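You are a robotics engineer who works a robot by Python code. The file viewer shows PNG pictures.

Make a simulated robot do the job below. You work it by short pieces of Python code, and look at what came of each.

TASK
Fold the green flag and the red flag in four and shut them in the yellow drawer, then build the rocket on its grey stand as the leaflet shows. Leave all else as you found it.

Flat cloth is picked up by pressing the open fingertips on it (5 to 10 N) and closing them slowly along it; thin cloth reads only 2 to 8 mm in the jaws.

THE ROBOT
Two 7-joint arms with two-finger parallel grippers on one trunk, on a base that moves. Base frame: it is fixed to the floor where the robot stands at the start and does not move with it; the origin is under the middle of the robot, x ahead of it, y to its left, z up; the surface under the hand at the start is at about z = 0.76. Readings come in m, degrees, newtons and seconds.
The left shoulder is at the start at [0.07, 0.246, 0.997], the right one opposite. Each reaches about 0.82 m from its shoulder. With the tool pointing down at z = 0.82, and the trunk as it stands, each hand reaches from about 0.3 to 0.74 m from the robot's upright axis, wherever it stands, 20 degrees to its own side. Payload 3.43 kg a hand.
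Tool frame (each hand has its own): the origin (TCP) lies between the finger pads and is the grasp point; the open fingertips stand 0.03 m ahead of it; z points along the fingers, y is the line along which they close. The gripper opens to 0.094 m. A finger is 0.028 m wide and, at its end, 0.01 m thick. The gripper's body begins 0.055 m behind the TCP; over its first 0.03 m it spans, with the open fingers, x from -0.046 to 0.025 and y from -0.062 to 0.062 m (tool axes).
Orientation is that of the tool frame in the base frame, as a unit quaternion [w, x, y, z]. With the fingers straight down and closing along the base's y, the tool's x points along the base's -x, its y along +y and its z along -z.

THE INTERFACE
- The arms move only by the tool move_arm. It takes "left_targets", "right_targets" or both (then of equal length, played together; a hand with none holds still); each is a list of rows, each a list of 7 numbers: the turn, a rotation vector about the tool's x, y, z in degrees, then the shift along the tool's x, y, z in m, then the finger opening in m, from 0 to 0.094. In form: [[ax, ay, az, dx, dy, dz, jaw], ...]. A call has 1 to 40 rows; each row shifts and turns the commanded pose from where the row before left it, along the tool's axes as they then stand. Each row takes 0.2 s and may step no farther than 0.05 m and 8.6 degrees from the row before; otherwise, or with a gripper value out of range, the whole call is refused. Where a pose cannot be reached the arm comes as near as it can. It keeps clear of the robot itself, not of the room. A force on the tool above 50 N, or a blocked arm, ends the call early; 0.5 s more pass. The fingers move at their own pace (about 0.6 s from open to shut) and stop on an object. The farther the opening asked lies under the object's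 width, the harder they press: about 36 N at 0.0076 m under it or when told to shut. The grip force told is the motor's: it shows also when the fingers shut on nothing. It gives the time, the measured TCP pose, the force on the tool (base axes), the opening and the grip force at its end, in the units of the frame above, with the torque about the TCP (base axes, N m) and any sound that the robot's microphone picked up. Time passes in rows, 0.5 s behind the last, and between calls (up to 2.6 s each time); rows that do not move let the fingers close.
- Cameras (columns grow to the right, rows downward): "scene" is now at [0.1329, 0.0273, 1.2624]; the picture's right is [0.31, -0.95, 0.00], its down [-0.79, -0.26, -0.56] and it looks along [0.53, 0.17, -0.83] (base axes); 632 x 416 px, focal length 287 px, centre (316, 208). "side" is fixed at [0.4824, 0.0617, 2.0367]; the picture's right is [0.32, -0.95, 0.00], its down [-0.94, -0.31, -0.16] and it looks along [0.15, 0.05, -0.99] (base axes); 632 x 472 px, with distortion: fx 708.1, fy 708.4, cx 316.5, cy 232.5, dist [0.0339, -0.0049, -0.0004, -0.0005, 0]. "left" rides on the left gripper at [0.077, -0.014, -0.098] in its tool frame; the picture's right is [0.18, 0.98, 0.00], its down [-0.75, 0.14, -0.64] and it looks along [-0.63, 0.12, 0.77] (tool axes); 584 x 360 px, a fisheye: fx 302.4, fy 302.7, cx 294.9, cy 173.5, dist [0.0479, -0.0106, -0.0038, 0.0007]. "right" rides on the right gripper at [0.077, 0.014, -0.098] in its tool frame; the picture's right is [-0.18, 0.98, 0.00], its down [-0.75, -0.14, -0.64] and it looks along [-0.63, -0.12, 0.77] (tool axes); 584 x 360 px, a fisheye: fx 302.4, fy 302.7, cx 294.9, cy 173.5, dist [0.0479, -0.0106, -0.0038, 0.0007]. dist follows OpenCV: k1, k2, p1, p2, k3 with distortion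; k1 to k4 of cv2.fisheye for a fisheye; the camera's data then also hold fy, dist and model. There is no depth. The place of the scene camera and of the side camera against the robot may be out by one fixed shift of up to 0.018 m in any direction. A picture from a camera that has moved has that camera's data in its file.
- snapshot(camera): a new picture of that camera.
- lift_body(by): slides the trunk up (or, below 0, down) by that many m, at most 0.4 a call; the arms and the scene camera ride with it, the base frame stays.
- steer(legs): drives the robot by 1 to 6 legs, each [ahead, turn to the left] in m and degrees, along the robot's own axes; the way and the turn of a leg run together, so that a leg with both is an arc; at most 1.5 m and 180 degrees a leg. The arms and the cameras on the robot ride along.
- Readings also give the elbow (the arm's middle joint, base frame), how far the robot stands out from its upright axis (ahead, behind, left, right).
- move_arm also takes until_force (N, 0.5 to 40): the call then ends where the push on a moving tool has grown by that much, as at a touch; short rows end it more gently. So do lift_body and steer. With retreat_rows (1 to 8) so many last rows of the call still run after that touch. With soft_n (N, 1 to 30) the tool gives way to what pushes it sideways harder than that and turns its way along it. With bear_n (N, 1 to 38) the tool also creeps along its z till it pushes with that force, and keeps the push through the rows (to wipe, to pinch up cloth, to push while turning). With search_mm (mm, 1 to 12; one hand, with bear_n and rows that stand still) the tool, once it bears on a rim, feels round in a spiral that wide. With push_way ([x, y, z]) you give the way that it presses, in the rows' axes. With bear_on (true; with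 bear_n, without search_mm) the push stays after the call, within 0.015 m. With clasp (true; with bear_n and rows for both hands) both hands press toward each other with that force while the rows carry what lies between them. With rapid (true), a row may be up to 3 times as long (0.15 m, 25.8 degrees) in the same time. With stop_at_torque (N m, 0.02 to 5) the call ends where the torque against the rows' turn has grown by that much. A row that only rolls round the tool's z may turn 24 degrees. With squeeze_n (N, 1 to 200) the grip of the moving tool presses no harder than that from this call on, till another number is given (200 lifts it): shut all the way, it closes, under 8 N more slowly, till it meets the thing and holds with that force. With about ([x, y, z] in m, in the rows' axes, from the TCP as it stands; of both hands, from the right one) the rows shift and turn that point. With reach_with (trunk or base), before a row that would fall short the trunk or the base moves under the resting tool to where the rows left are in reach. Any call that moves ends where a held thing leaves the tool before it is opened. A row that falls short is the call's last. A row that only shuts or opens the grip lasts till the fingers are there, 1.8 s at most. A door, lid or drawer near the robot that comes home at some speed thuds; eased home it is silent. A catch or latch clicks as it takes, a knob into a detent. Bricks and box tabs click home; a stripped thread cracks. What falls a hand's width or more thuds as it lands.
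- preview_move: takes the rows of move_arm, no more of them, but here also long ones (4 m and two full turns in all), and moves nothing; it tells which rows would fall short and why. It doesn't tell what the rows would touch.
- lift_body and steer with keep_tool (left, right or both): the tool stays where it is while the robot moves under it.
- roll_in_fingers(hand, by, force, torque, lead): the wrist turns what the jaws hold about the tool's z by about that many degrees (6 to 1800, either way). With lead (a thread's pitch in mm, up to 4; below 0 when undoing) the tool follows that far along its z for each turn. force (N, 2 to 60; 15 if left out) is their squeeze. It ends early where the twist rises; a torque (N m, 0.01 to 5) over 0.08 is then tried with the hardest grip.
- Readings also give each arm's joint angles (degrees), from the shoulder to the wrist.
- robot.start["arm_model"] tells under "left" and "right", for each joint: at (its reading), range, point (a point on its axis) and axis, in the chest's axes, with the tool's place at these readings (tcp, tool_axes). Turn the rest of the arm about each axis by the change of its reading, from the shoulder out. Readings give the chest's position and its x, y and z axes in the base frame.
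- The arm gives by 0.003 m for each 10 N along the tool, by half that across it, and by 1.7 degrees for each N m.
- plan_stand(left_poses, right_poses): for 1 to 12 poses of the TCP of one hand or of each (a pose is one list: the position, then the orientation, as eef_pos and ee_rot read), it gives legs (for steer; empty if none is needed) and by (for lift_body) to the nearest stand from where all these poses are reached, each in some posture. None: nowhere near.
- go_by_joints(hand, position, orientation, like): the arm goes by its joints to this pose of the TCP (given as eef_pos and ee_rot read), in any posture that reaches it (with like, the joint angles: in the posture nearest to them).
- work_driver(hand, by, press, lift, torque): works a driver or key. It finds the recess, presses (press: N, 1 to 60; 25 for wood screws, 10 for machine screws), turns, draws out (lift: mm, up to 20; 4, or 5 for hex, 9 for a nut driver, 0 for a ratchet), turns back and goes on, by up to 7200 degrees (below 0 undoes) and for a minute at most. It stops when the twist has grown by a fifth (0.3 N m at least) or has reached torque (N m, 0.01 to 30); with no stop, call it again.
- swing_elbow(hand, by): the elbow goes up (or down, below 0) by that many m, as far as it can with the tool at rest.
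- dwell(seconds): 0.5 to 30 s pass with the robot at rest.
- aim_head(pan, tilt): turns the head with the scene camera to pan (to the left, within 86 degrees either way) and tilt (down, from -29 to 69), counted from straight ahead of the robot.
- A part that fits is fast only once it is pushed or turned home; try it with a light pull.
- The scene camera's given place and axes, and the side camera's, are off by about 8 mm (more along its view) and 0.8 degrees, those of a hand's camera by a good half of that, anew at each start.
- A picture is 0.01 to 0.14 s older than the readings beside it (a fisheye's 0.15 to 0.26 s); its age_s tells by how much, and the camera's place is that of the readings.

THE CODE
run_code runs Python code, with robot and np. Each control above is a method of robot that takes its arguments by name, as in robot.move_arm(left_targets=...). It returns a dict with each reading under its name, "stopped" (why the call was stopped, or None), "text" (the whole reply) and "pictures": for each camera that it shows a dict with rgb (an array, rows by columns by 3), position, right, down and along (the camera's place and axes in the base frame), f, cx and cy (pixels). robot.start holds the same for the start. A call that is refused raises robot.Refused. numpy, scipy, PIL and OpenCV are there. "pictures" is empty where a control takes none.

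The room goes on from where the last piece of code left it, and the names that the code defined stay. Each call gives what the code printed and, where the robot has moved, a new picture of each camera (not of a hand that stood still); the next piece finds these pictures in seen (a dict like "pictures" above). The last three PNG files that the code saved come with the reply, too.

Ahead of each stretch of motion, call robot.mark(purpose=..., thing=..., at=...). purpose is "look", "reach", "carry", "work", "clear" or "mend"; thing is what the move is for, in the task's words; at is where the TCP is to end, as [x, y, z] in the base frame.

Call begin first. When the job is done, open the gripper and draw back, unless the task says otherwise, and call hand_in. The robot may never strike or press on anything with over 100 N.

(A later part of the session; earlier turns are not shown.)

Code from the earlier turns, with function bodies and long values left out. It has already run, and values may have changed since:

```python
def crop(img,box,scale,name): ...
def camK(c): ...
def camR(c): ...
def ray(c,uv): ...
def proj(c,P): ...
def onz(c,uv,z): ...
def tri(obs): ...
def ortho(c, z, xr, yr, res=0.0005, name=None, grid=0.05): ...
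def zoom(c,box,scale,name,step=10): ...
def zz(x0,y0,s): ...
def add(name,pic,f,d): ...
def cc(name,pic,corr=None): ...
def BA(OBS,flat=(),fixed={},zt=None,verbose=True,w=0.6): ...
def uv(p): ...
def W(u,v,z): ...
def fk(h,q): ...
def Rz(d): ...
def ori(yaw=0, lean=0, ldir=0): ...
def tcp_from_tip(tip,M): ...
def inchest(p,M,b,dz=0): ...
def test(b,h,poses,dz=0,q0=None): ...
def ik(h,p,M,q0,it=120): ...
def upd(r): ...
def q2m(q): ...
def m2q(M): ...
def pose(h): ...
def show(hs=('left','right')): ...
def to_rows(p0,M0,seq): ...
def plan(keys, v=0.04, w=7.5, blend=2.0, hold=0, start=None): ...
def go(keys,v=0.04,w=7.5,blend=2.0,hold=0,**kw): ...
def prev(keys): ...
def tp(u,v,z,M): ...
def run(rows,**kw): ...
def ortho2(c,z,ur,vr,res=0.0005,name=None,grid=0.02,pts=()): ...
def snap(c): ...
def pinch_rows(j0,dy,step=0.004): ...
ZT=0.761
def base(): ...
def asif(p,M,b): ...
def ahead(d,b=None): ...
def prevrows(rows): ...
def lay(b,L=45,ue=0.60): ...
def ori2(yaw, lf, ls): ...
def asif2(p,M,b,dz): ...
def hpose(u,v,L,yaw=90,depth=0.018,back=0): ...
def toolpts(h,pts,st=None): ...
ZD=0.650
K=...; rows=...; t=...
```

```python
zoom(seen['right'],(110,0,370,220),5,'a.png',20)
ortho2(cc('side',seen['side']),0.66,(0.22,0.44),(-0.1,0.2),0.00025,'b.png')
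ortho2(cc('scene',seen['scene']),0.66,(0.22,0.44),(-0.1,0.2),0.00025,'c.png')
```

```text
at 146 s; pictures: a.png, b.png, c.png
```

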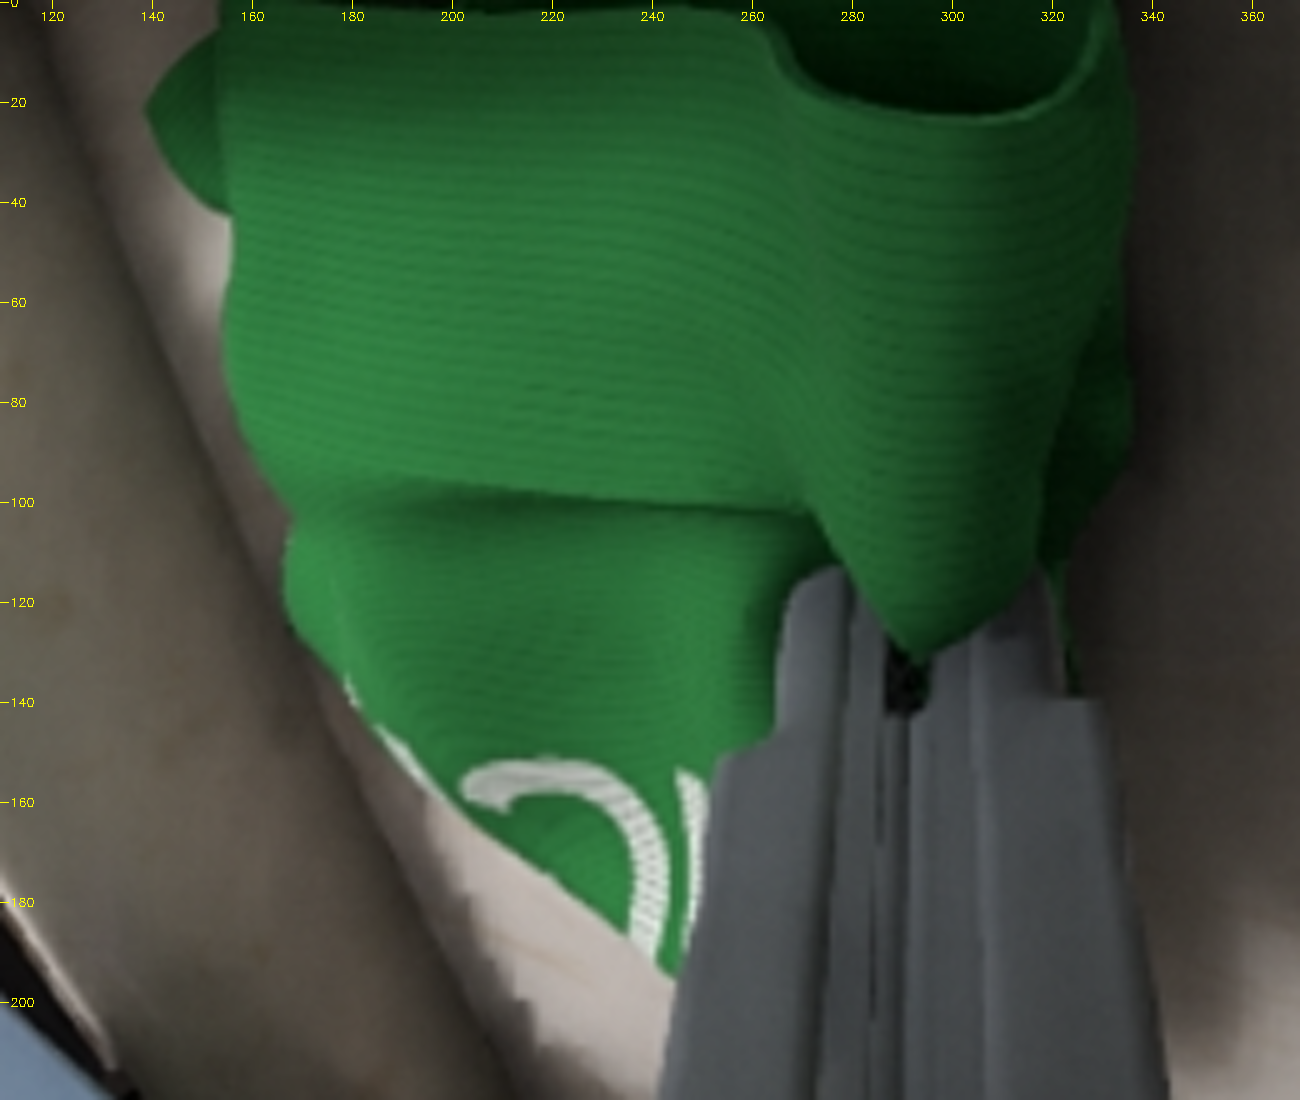

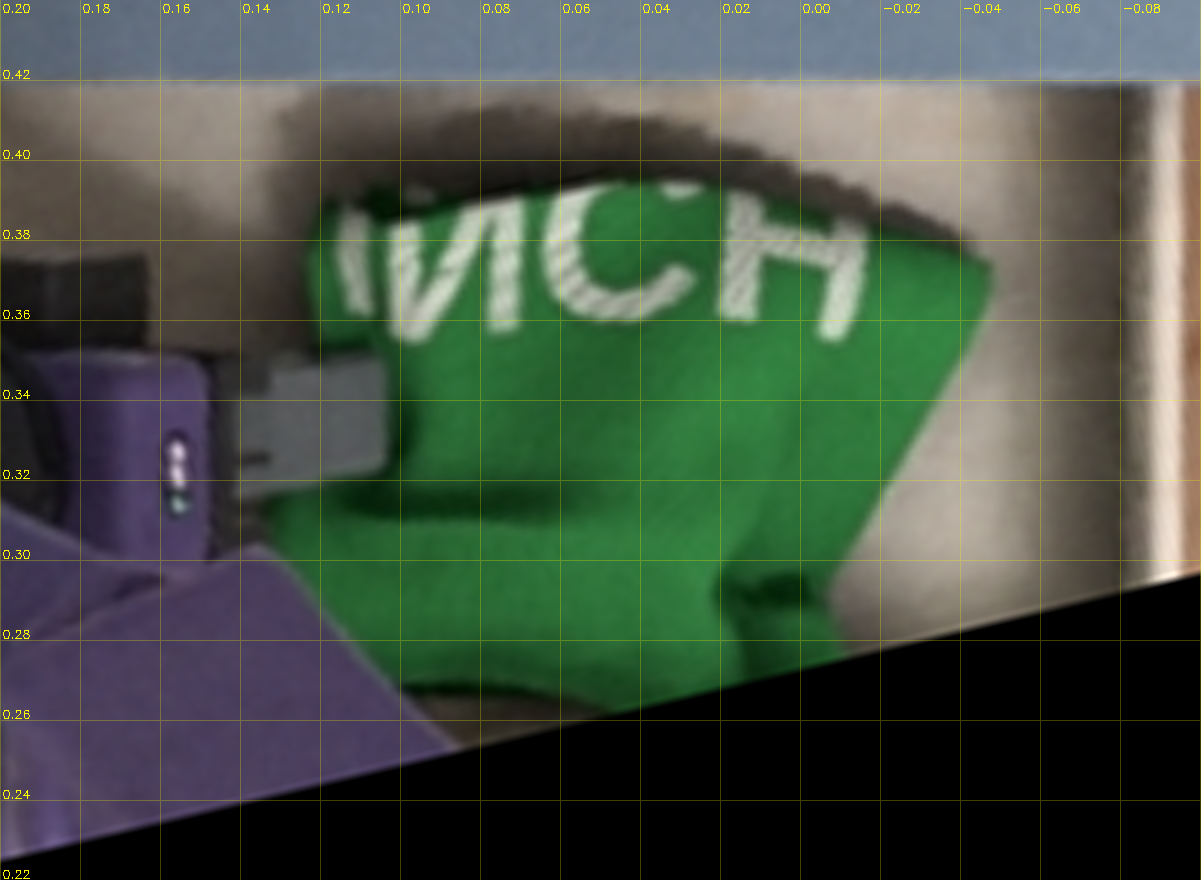

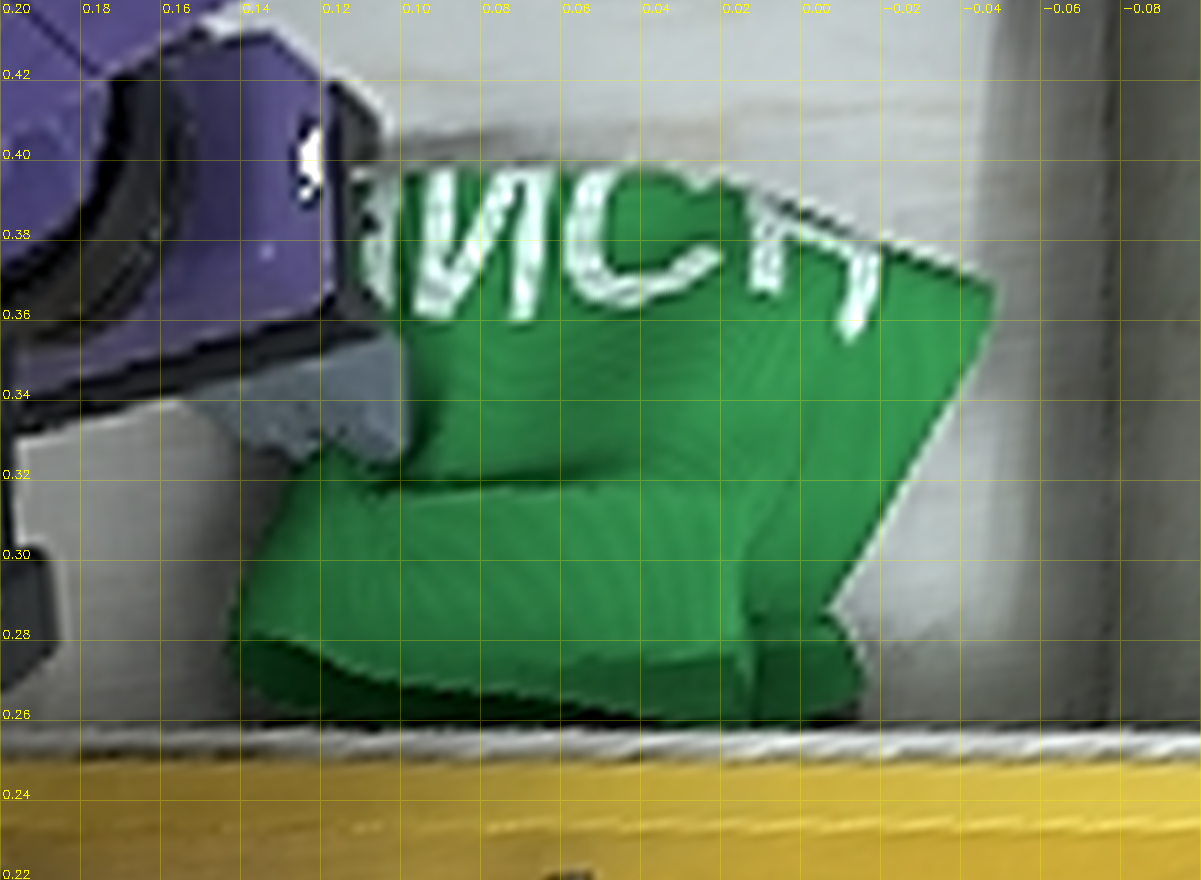

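```python
robot.mark(purpose='work',thing='green flag',at=list(W(0.345,0.17,0.69)))
K={'right':[(*k,0) for k in (tp(0.342,0.135,ZD+0.032,ori2(0,0,-38)),tp(0.345,0.152,ZD+0.016,ori2(0,0,-40)))]}
rows=plan(K,v=0.01,w=5); t=prevrows(rows); print(t)
if 'every row' in t: r=run(rows); show(['right'])
zoom(snap('right'),(110,0,370,220),5,'a.png',20)
ortho2(cc('side',snap('side')),0.66,(0.22,0.44),(-0.1,0.2),0.00025,'b.png')
ortho2(cc('scene',snap('scene')),0.66,(0.22,0.44),(-0.1,0.2),0.00025,'c.png')
```

```text
every row is in reach
right uvz [0.3453 0.1711 0.6889] tip [0.3453 0.1519 0.6659] z [ 0.0003 -0.6418 -0.7669] y [ 0.0067  0.7668 -0.6418] F [ 0.2  1.8 -0.8] T [-0.22  0.01  0.01] jaw 0.0024 34.0 q [93.2, -13.1, 39.8, 75.1, -44.5, -98.7, 113.7] elb [0.2767 0.0665 1.073 ]
t 147.9 stopped None base [-0.0948, 0.2036, 6.8] chest z 1.0803
at 148 s; pictures: scene, right, side, a.png, b.png, c.png
```

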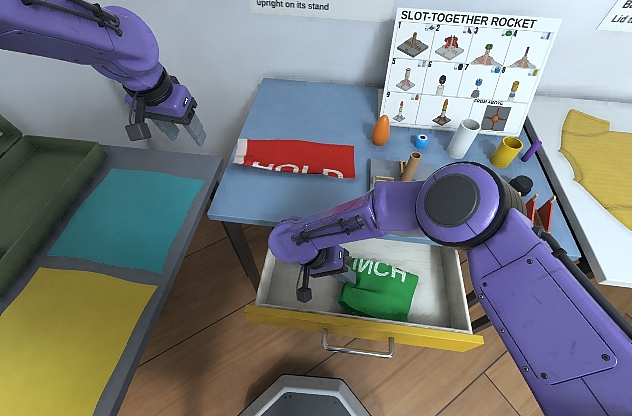

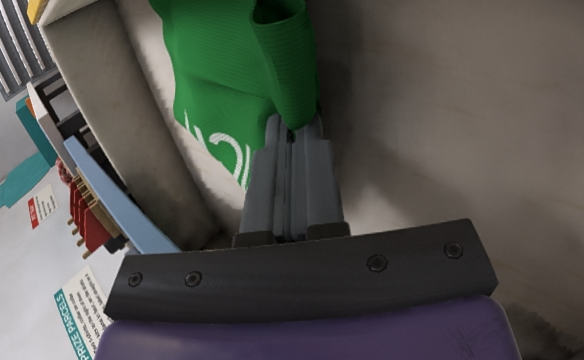

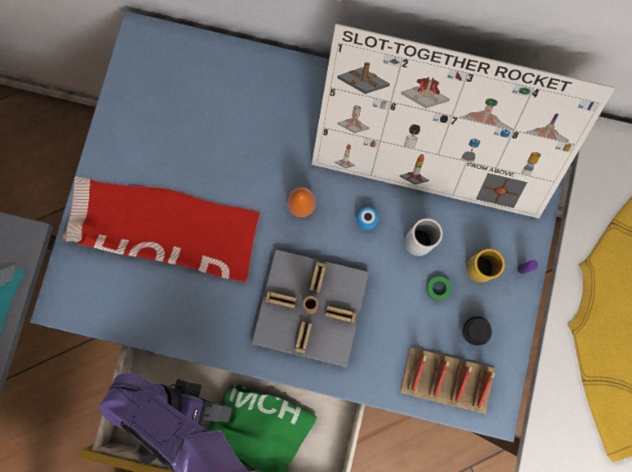

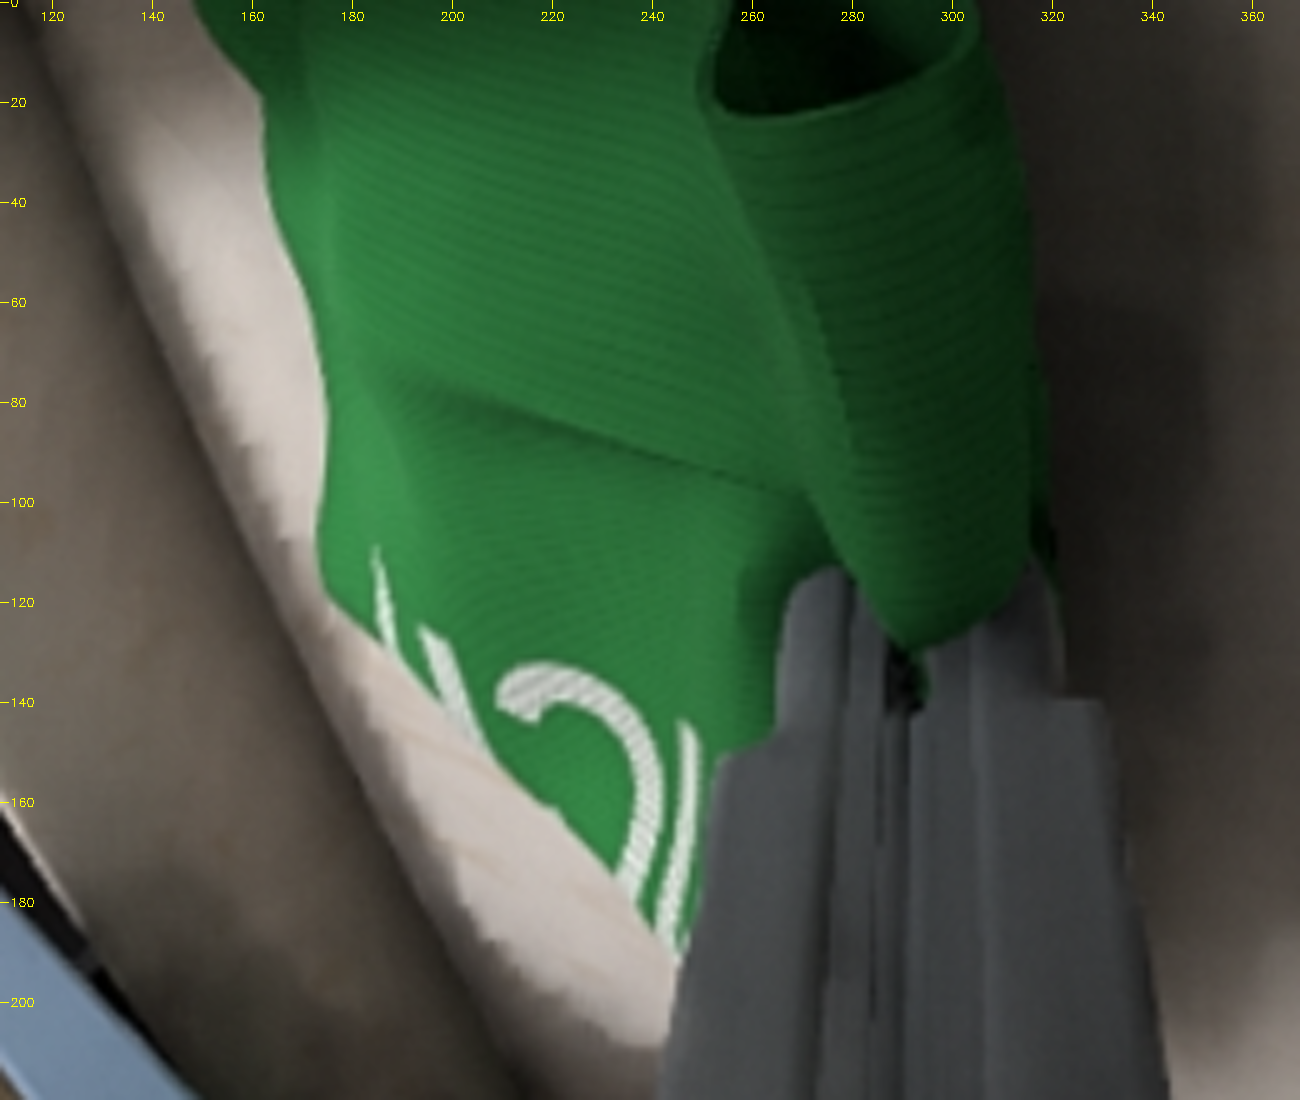

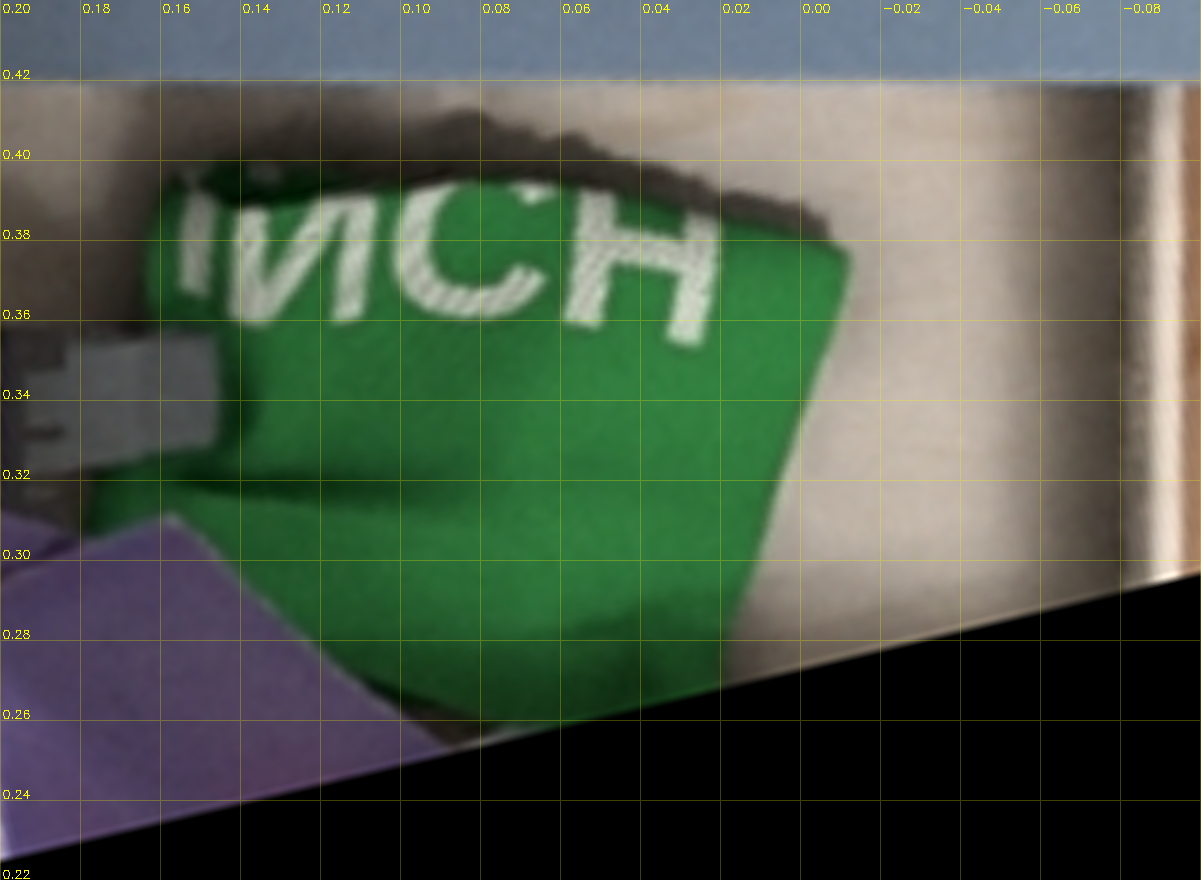

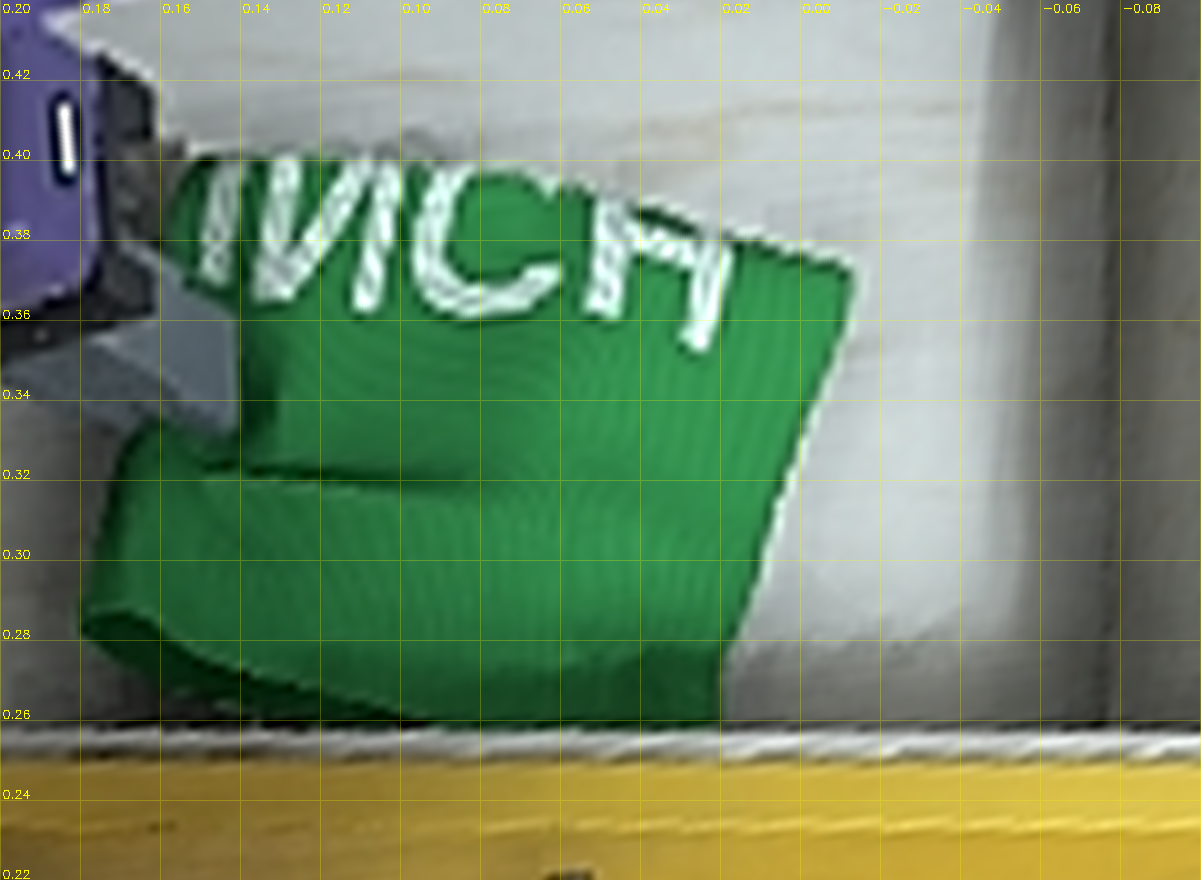

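```python
robot.mark(purpose='mend',thing='green flag',at=list(W(0.34,0.1,0.78)))
K={'right':[(*k,0) for k in (tp(0.343,0.125,ZD+0.075,ori2(0,0,-20)),tp(0.342,0.09,ZD+0.105,ori2(0,0,-8)))]}
rows=plan(K,v=0.018,w=6); t=prevrows(rows); print(t)
if 'every row' in t: r=run(rows); show(['right'])
zoom(snap('scene'),(320,220,460,335),9,'a.png',20)
zoom(snap('side'),(200,370,370,472),8,'b.png',20)
```

```text
every row is in reach
right uvz [0.3422 0.0953 0.7847] tip [0.3421 0.091  0.755 ] z [-0.0012 -0.1456 -0.9893] y [-0.0036  0.9893 -0.1456] F [-0.4  0.6 -0.6] T [-0.13 -0.03  0.  ] jaw 0.0024 33.2 q [112.0, 29.5, 48.2, 114.7, -64.3, -74.6, 100.3] elb [ 0.2601 -0.1418  1.162 ]
t 150.5 stopped None base [-0.0948, 0.2036, 6.8] chest z 1.0816
at 150 s; pictures: scene, right, side, a.png, b.png
```

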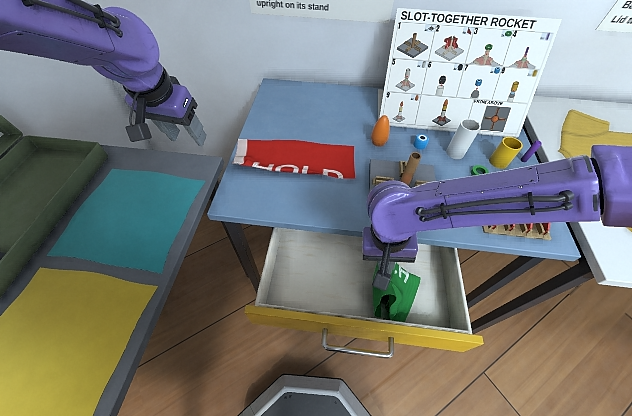

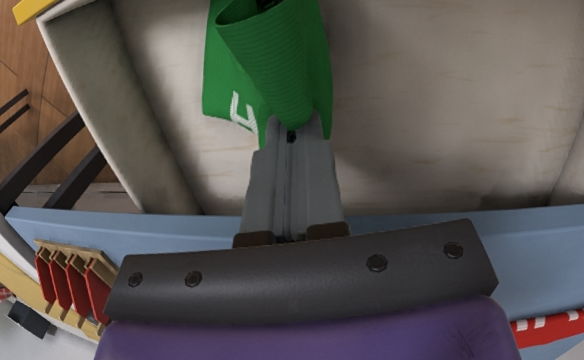

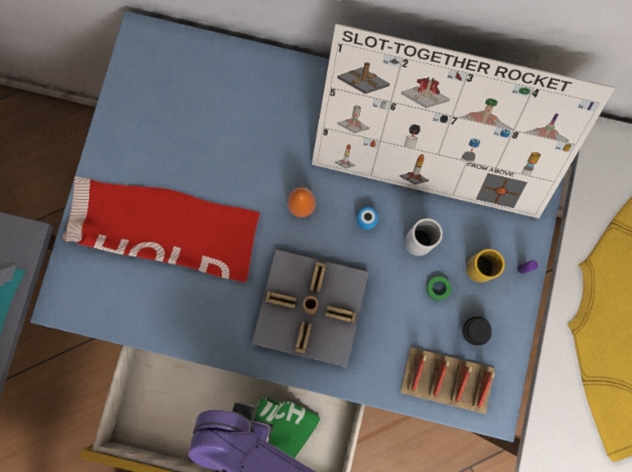

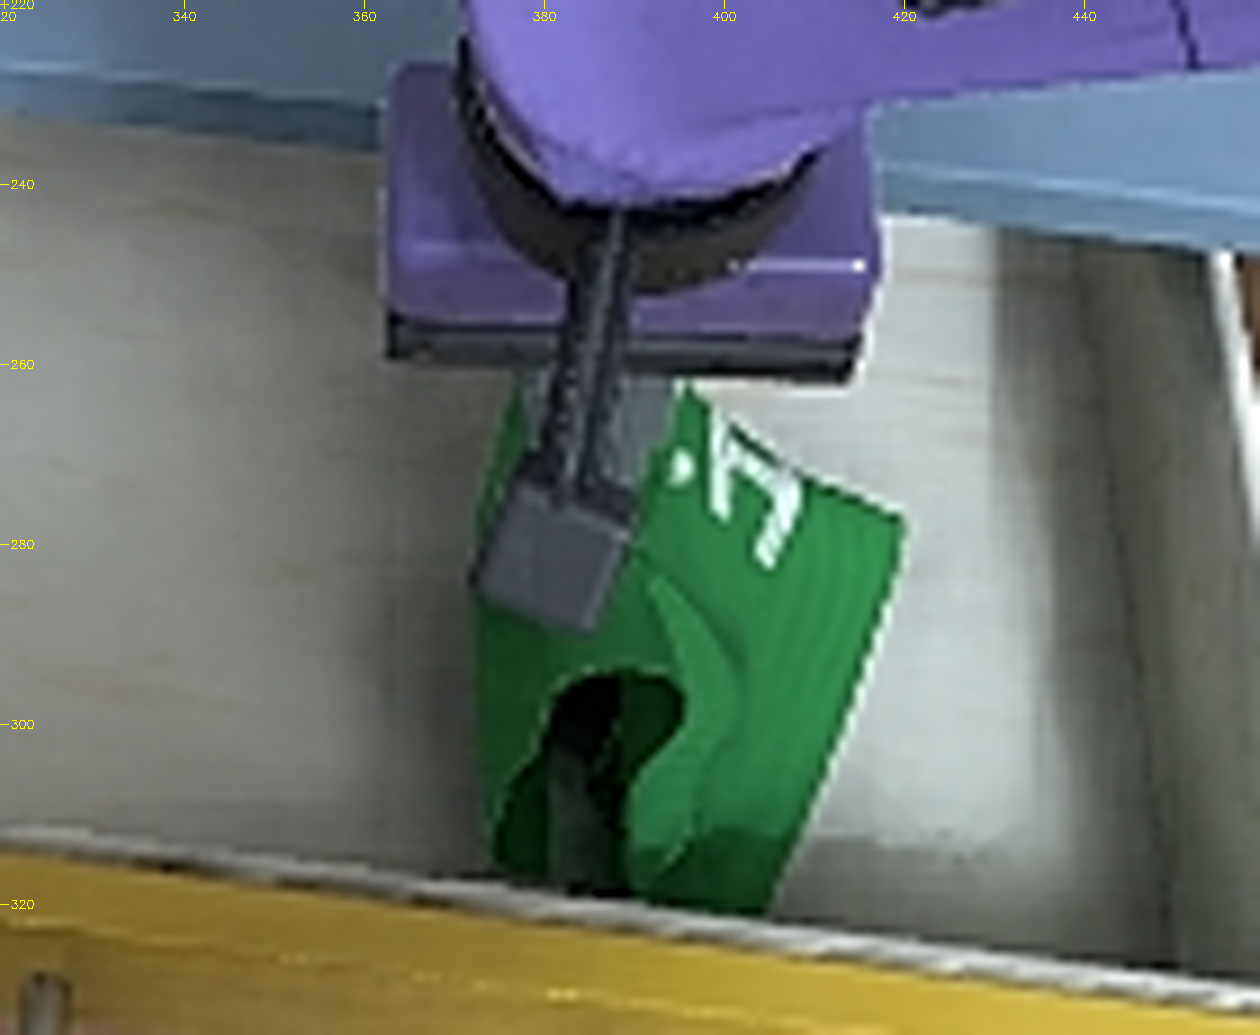

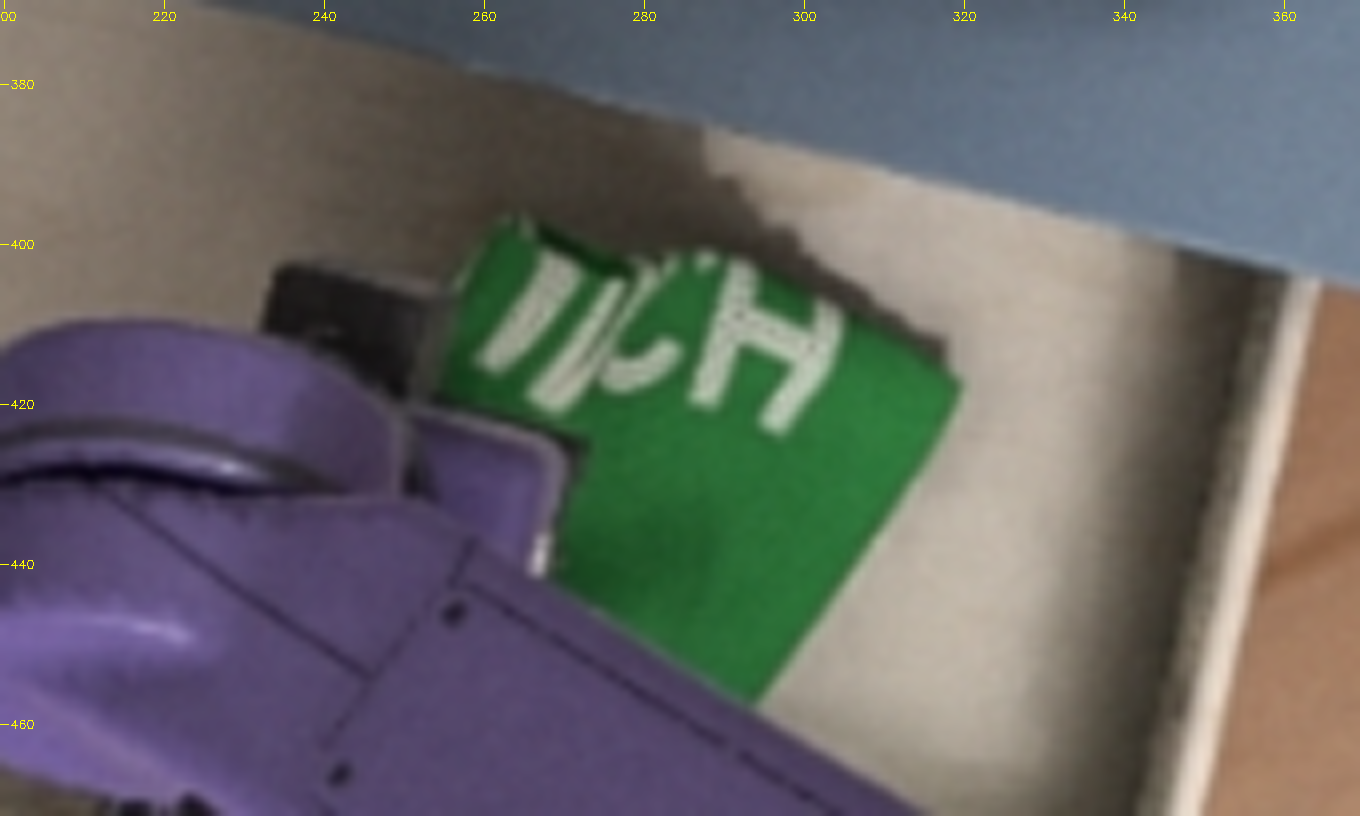

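```python
robot.mark(purpose='mend',thing='green flag',at=list(W(0.345,0.13,0.69)))
K={'right':[(*k,0) for k in (tp(0.342,0.04,0.84,ori2(0,0,0)),tp(0.342,-0.04,0.895,ori(0,0)),tp(0.342,-0.135,0.89,ori(0,0)),tp(0.342,-0.14,0.835,ori(0,0)),tp(0.342,-0.06,0.812,ori2(0,0,-8)),tp(0.343,0.0,0.76,ori2(0,0,-20)))]}
rows=plan(K,v=[0.025,0.025,0.025,0.02,0.018,0.015],w=6); t=prevrows(rows); print(len(rows['right']),t)
if 'every row' in t: r=run(rows); show(['right'])
zoom(snap('scene'),(360,220,520,345),9,'a.png',20)
zoom(snap('side'),(230,370,400,472),8,'b.png',20)
```

```text
28 every row is in reach
right uvz [0.3432 0.0094 0.7876] tip [ 0.3431 -0.0006  0.7593] z [-0.0016 -0.3352 -0.9421] y [ 0.0054  0.9421 -0.3352] F [ 0.1  0.6 -0.6] T [-0.11  0.02  0.03] jaw 0.0024 33.5 q [116.3, 36.0, 41.2, 118.1, -65.4, -84.5, 101.1] elb [ 0.2407 -0.1744  1.169 ]
t 156.6 stopped None base [-0.0948, 0.2036, 6.8] chest z 1.0802
at 157 s; pictures: scene, right, side, a.png, b.png
```

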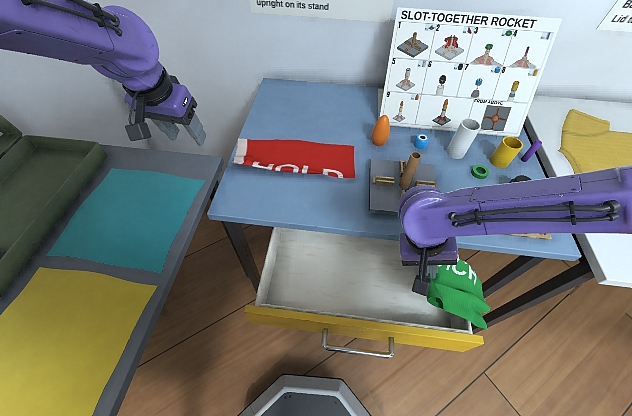

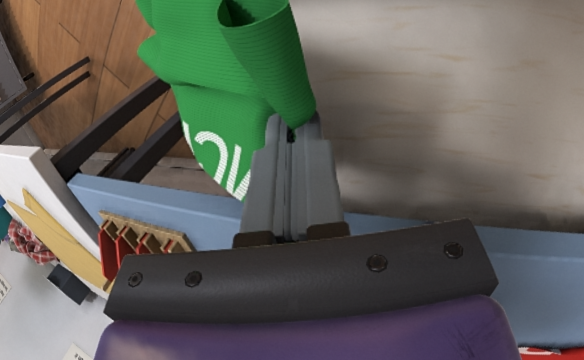

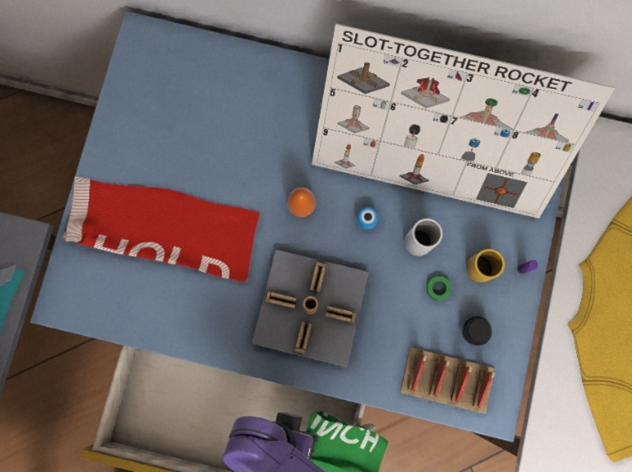

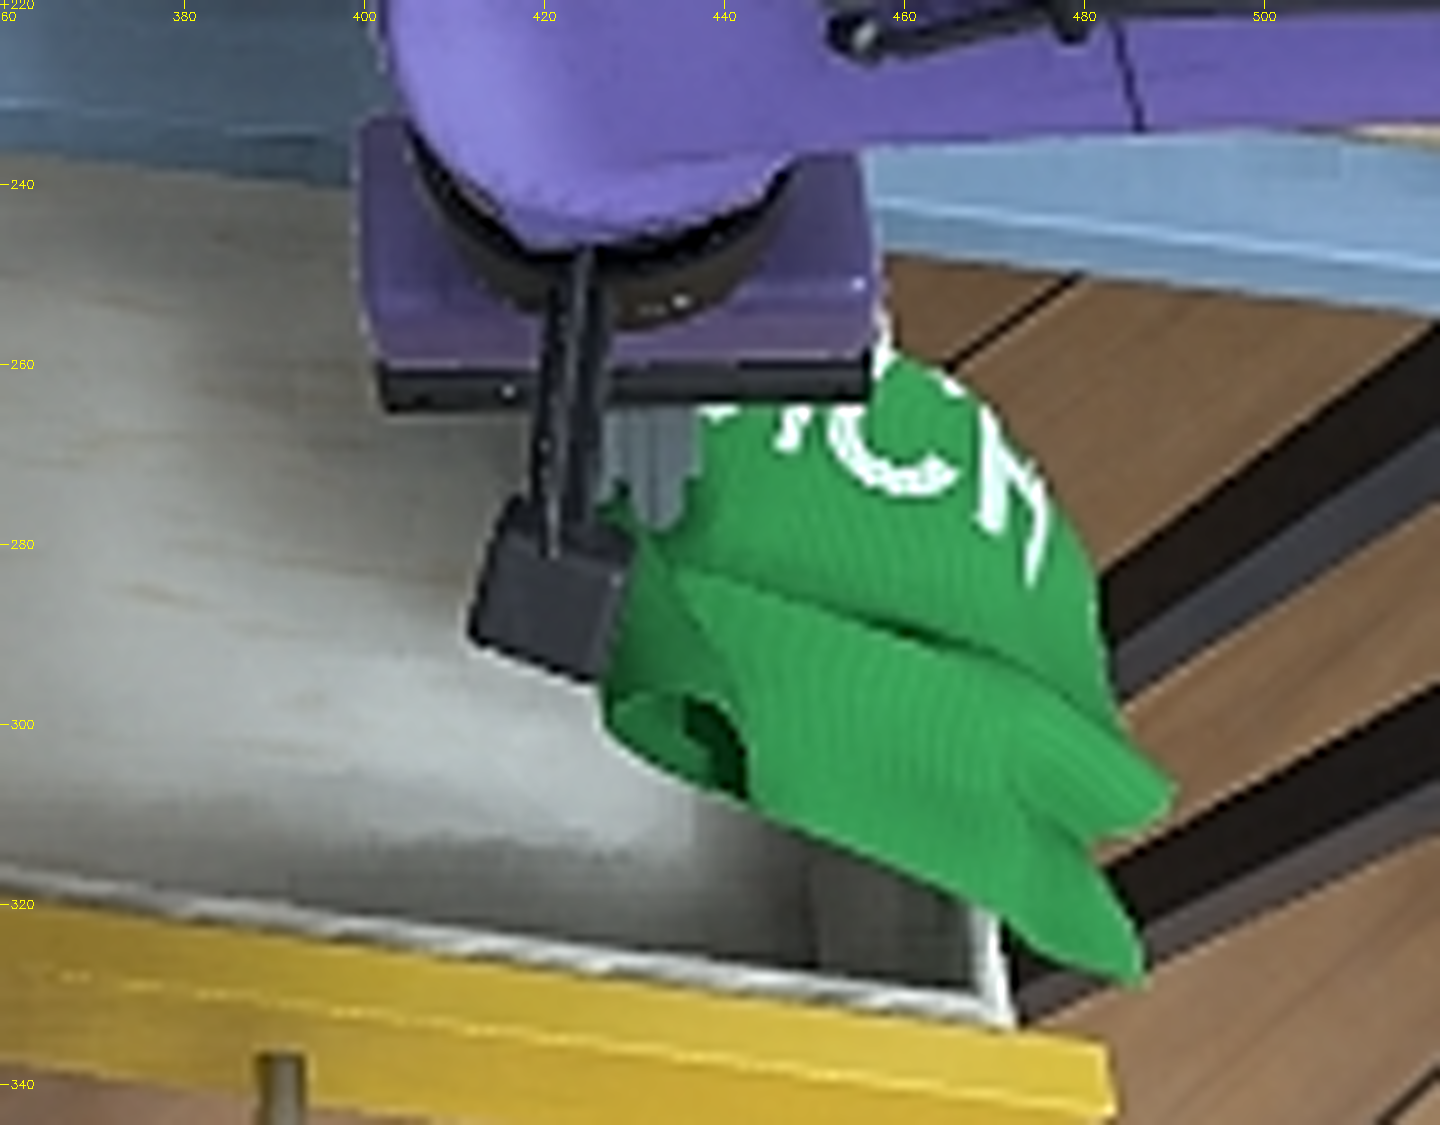

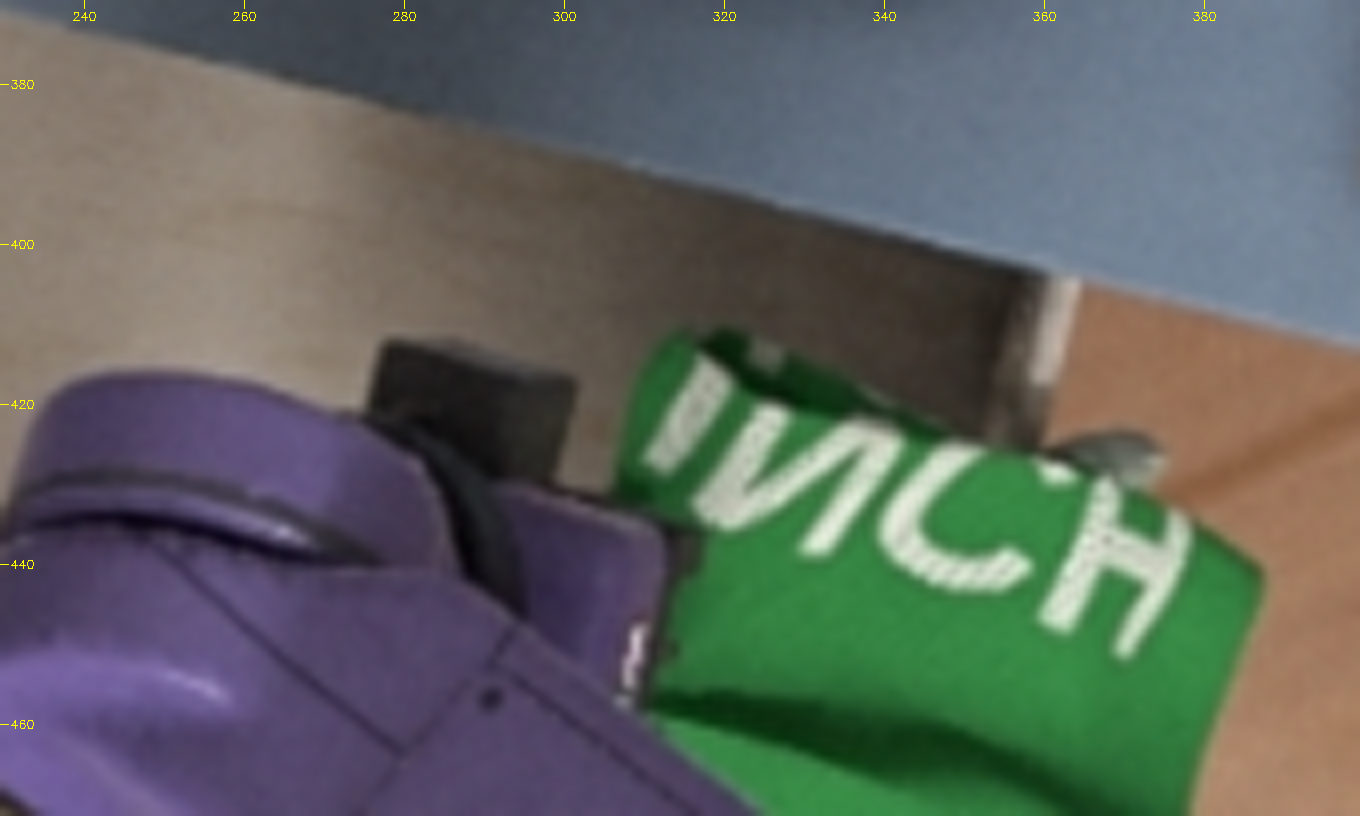

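```python
robot.mark(purpose='carry',thing='green flag',at=list(W(0.348,0.13,0.69)))
K={'right':[(*k,0) for k in (tp(0.346,0.05,0.70,ori2(0,0,-32)),tp(0.349,0.085,ZD+0.022,ori2(0,0,-40)),tp(0.35,0.112,ZD+0.015,ori2(0,0,-42)))]}
rows=plan(K,v=0.012,w=5); t=prevrows(rows); print(len(rows['right']),t)
if 'every row' in t: r=run(rows); show(['right'])
zoom(snap('right'),(110,0,370,220),5,'a.png',20)
ortho2(cc('side',snap('side')),0.66,(0.22,0.44),(-0.1,0.2),0.00025,'b.png')
ortho2(cc('scene',snap('scene')),0.66,(0.22,0.44),(-0.1,0.2),0.00025,'c.png')
```

```text
16 every row is in reach
right uvz [0.3497 0.1316 0.6874] tip [0.3498 0.1115 0.6651] z [ 0.002  -0.6675 -0.7446] y [-0.0017  0.7446 -0.6676] F [ 0.2  1.9 -0.9] T [-0.24  0.01  0.  ] jaw 0.0024 33.3 q [93.1, -7.5, 39.5, 79.7, -48.8, -99.5, 114.5] elb [0.2848 0.0399 1.0749]
t 160.2 stopped None base [-0.0948, 0.2036, 6.8] chest z 1.0826
at 160 s; pictures: scene, right, side, a.png, b.png, c.png
```

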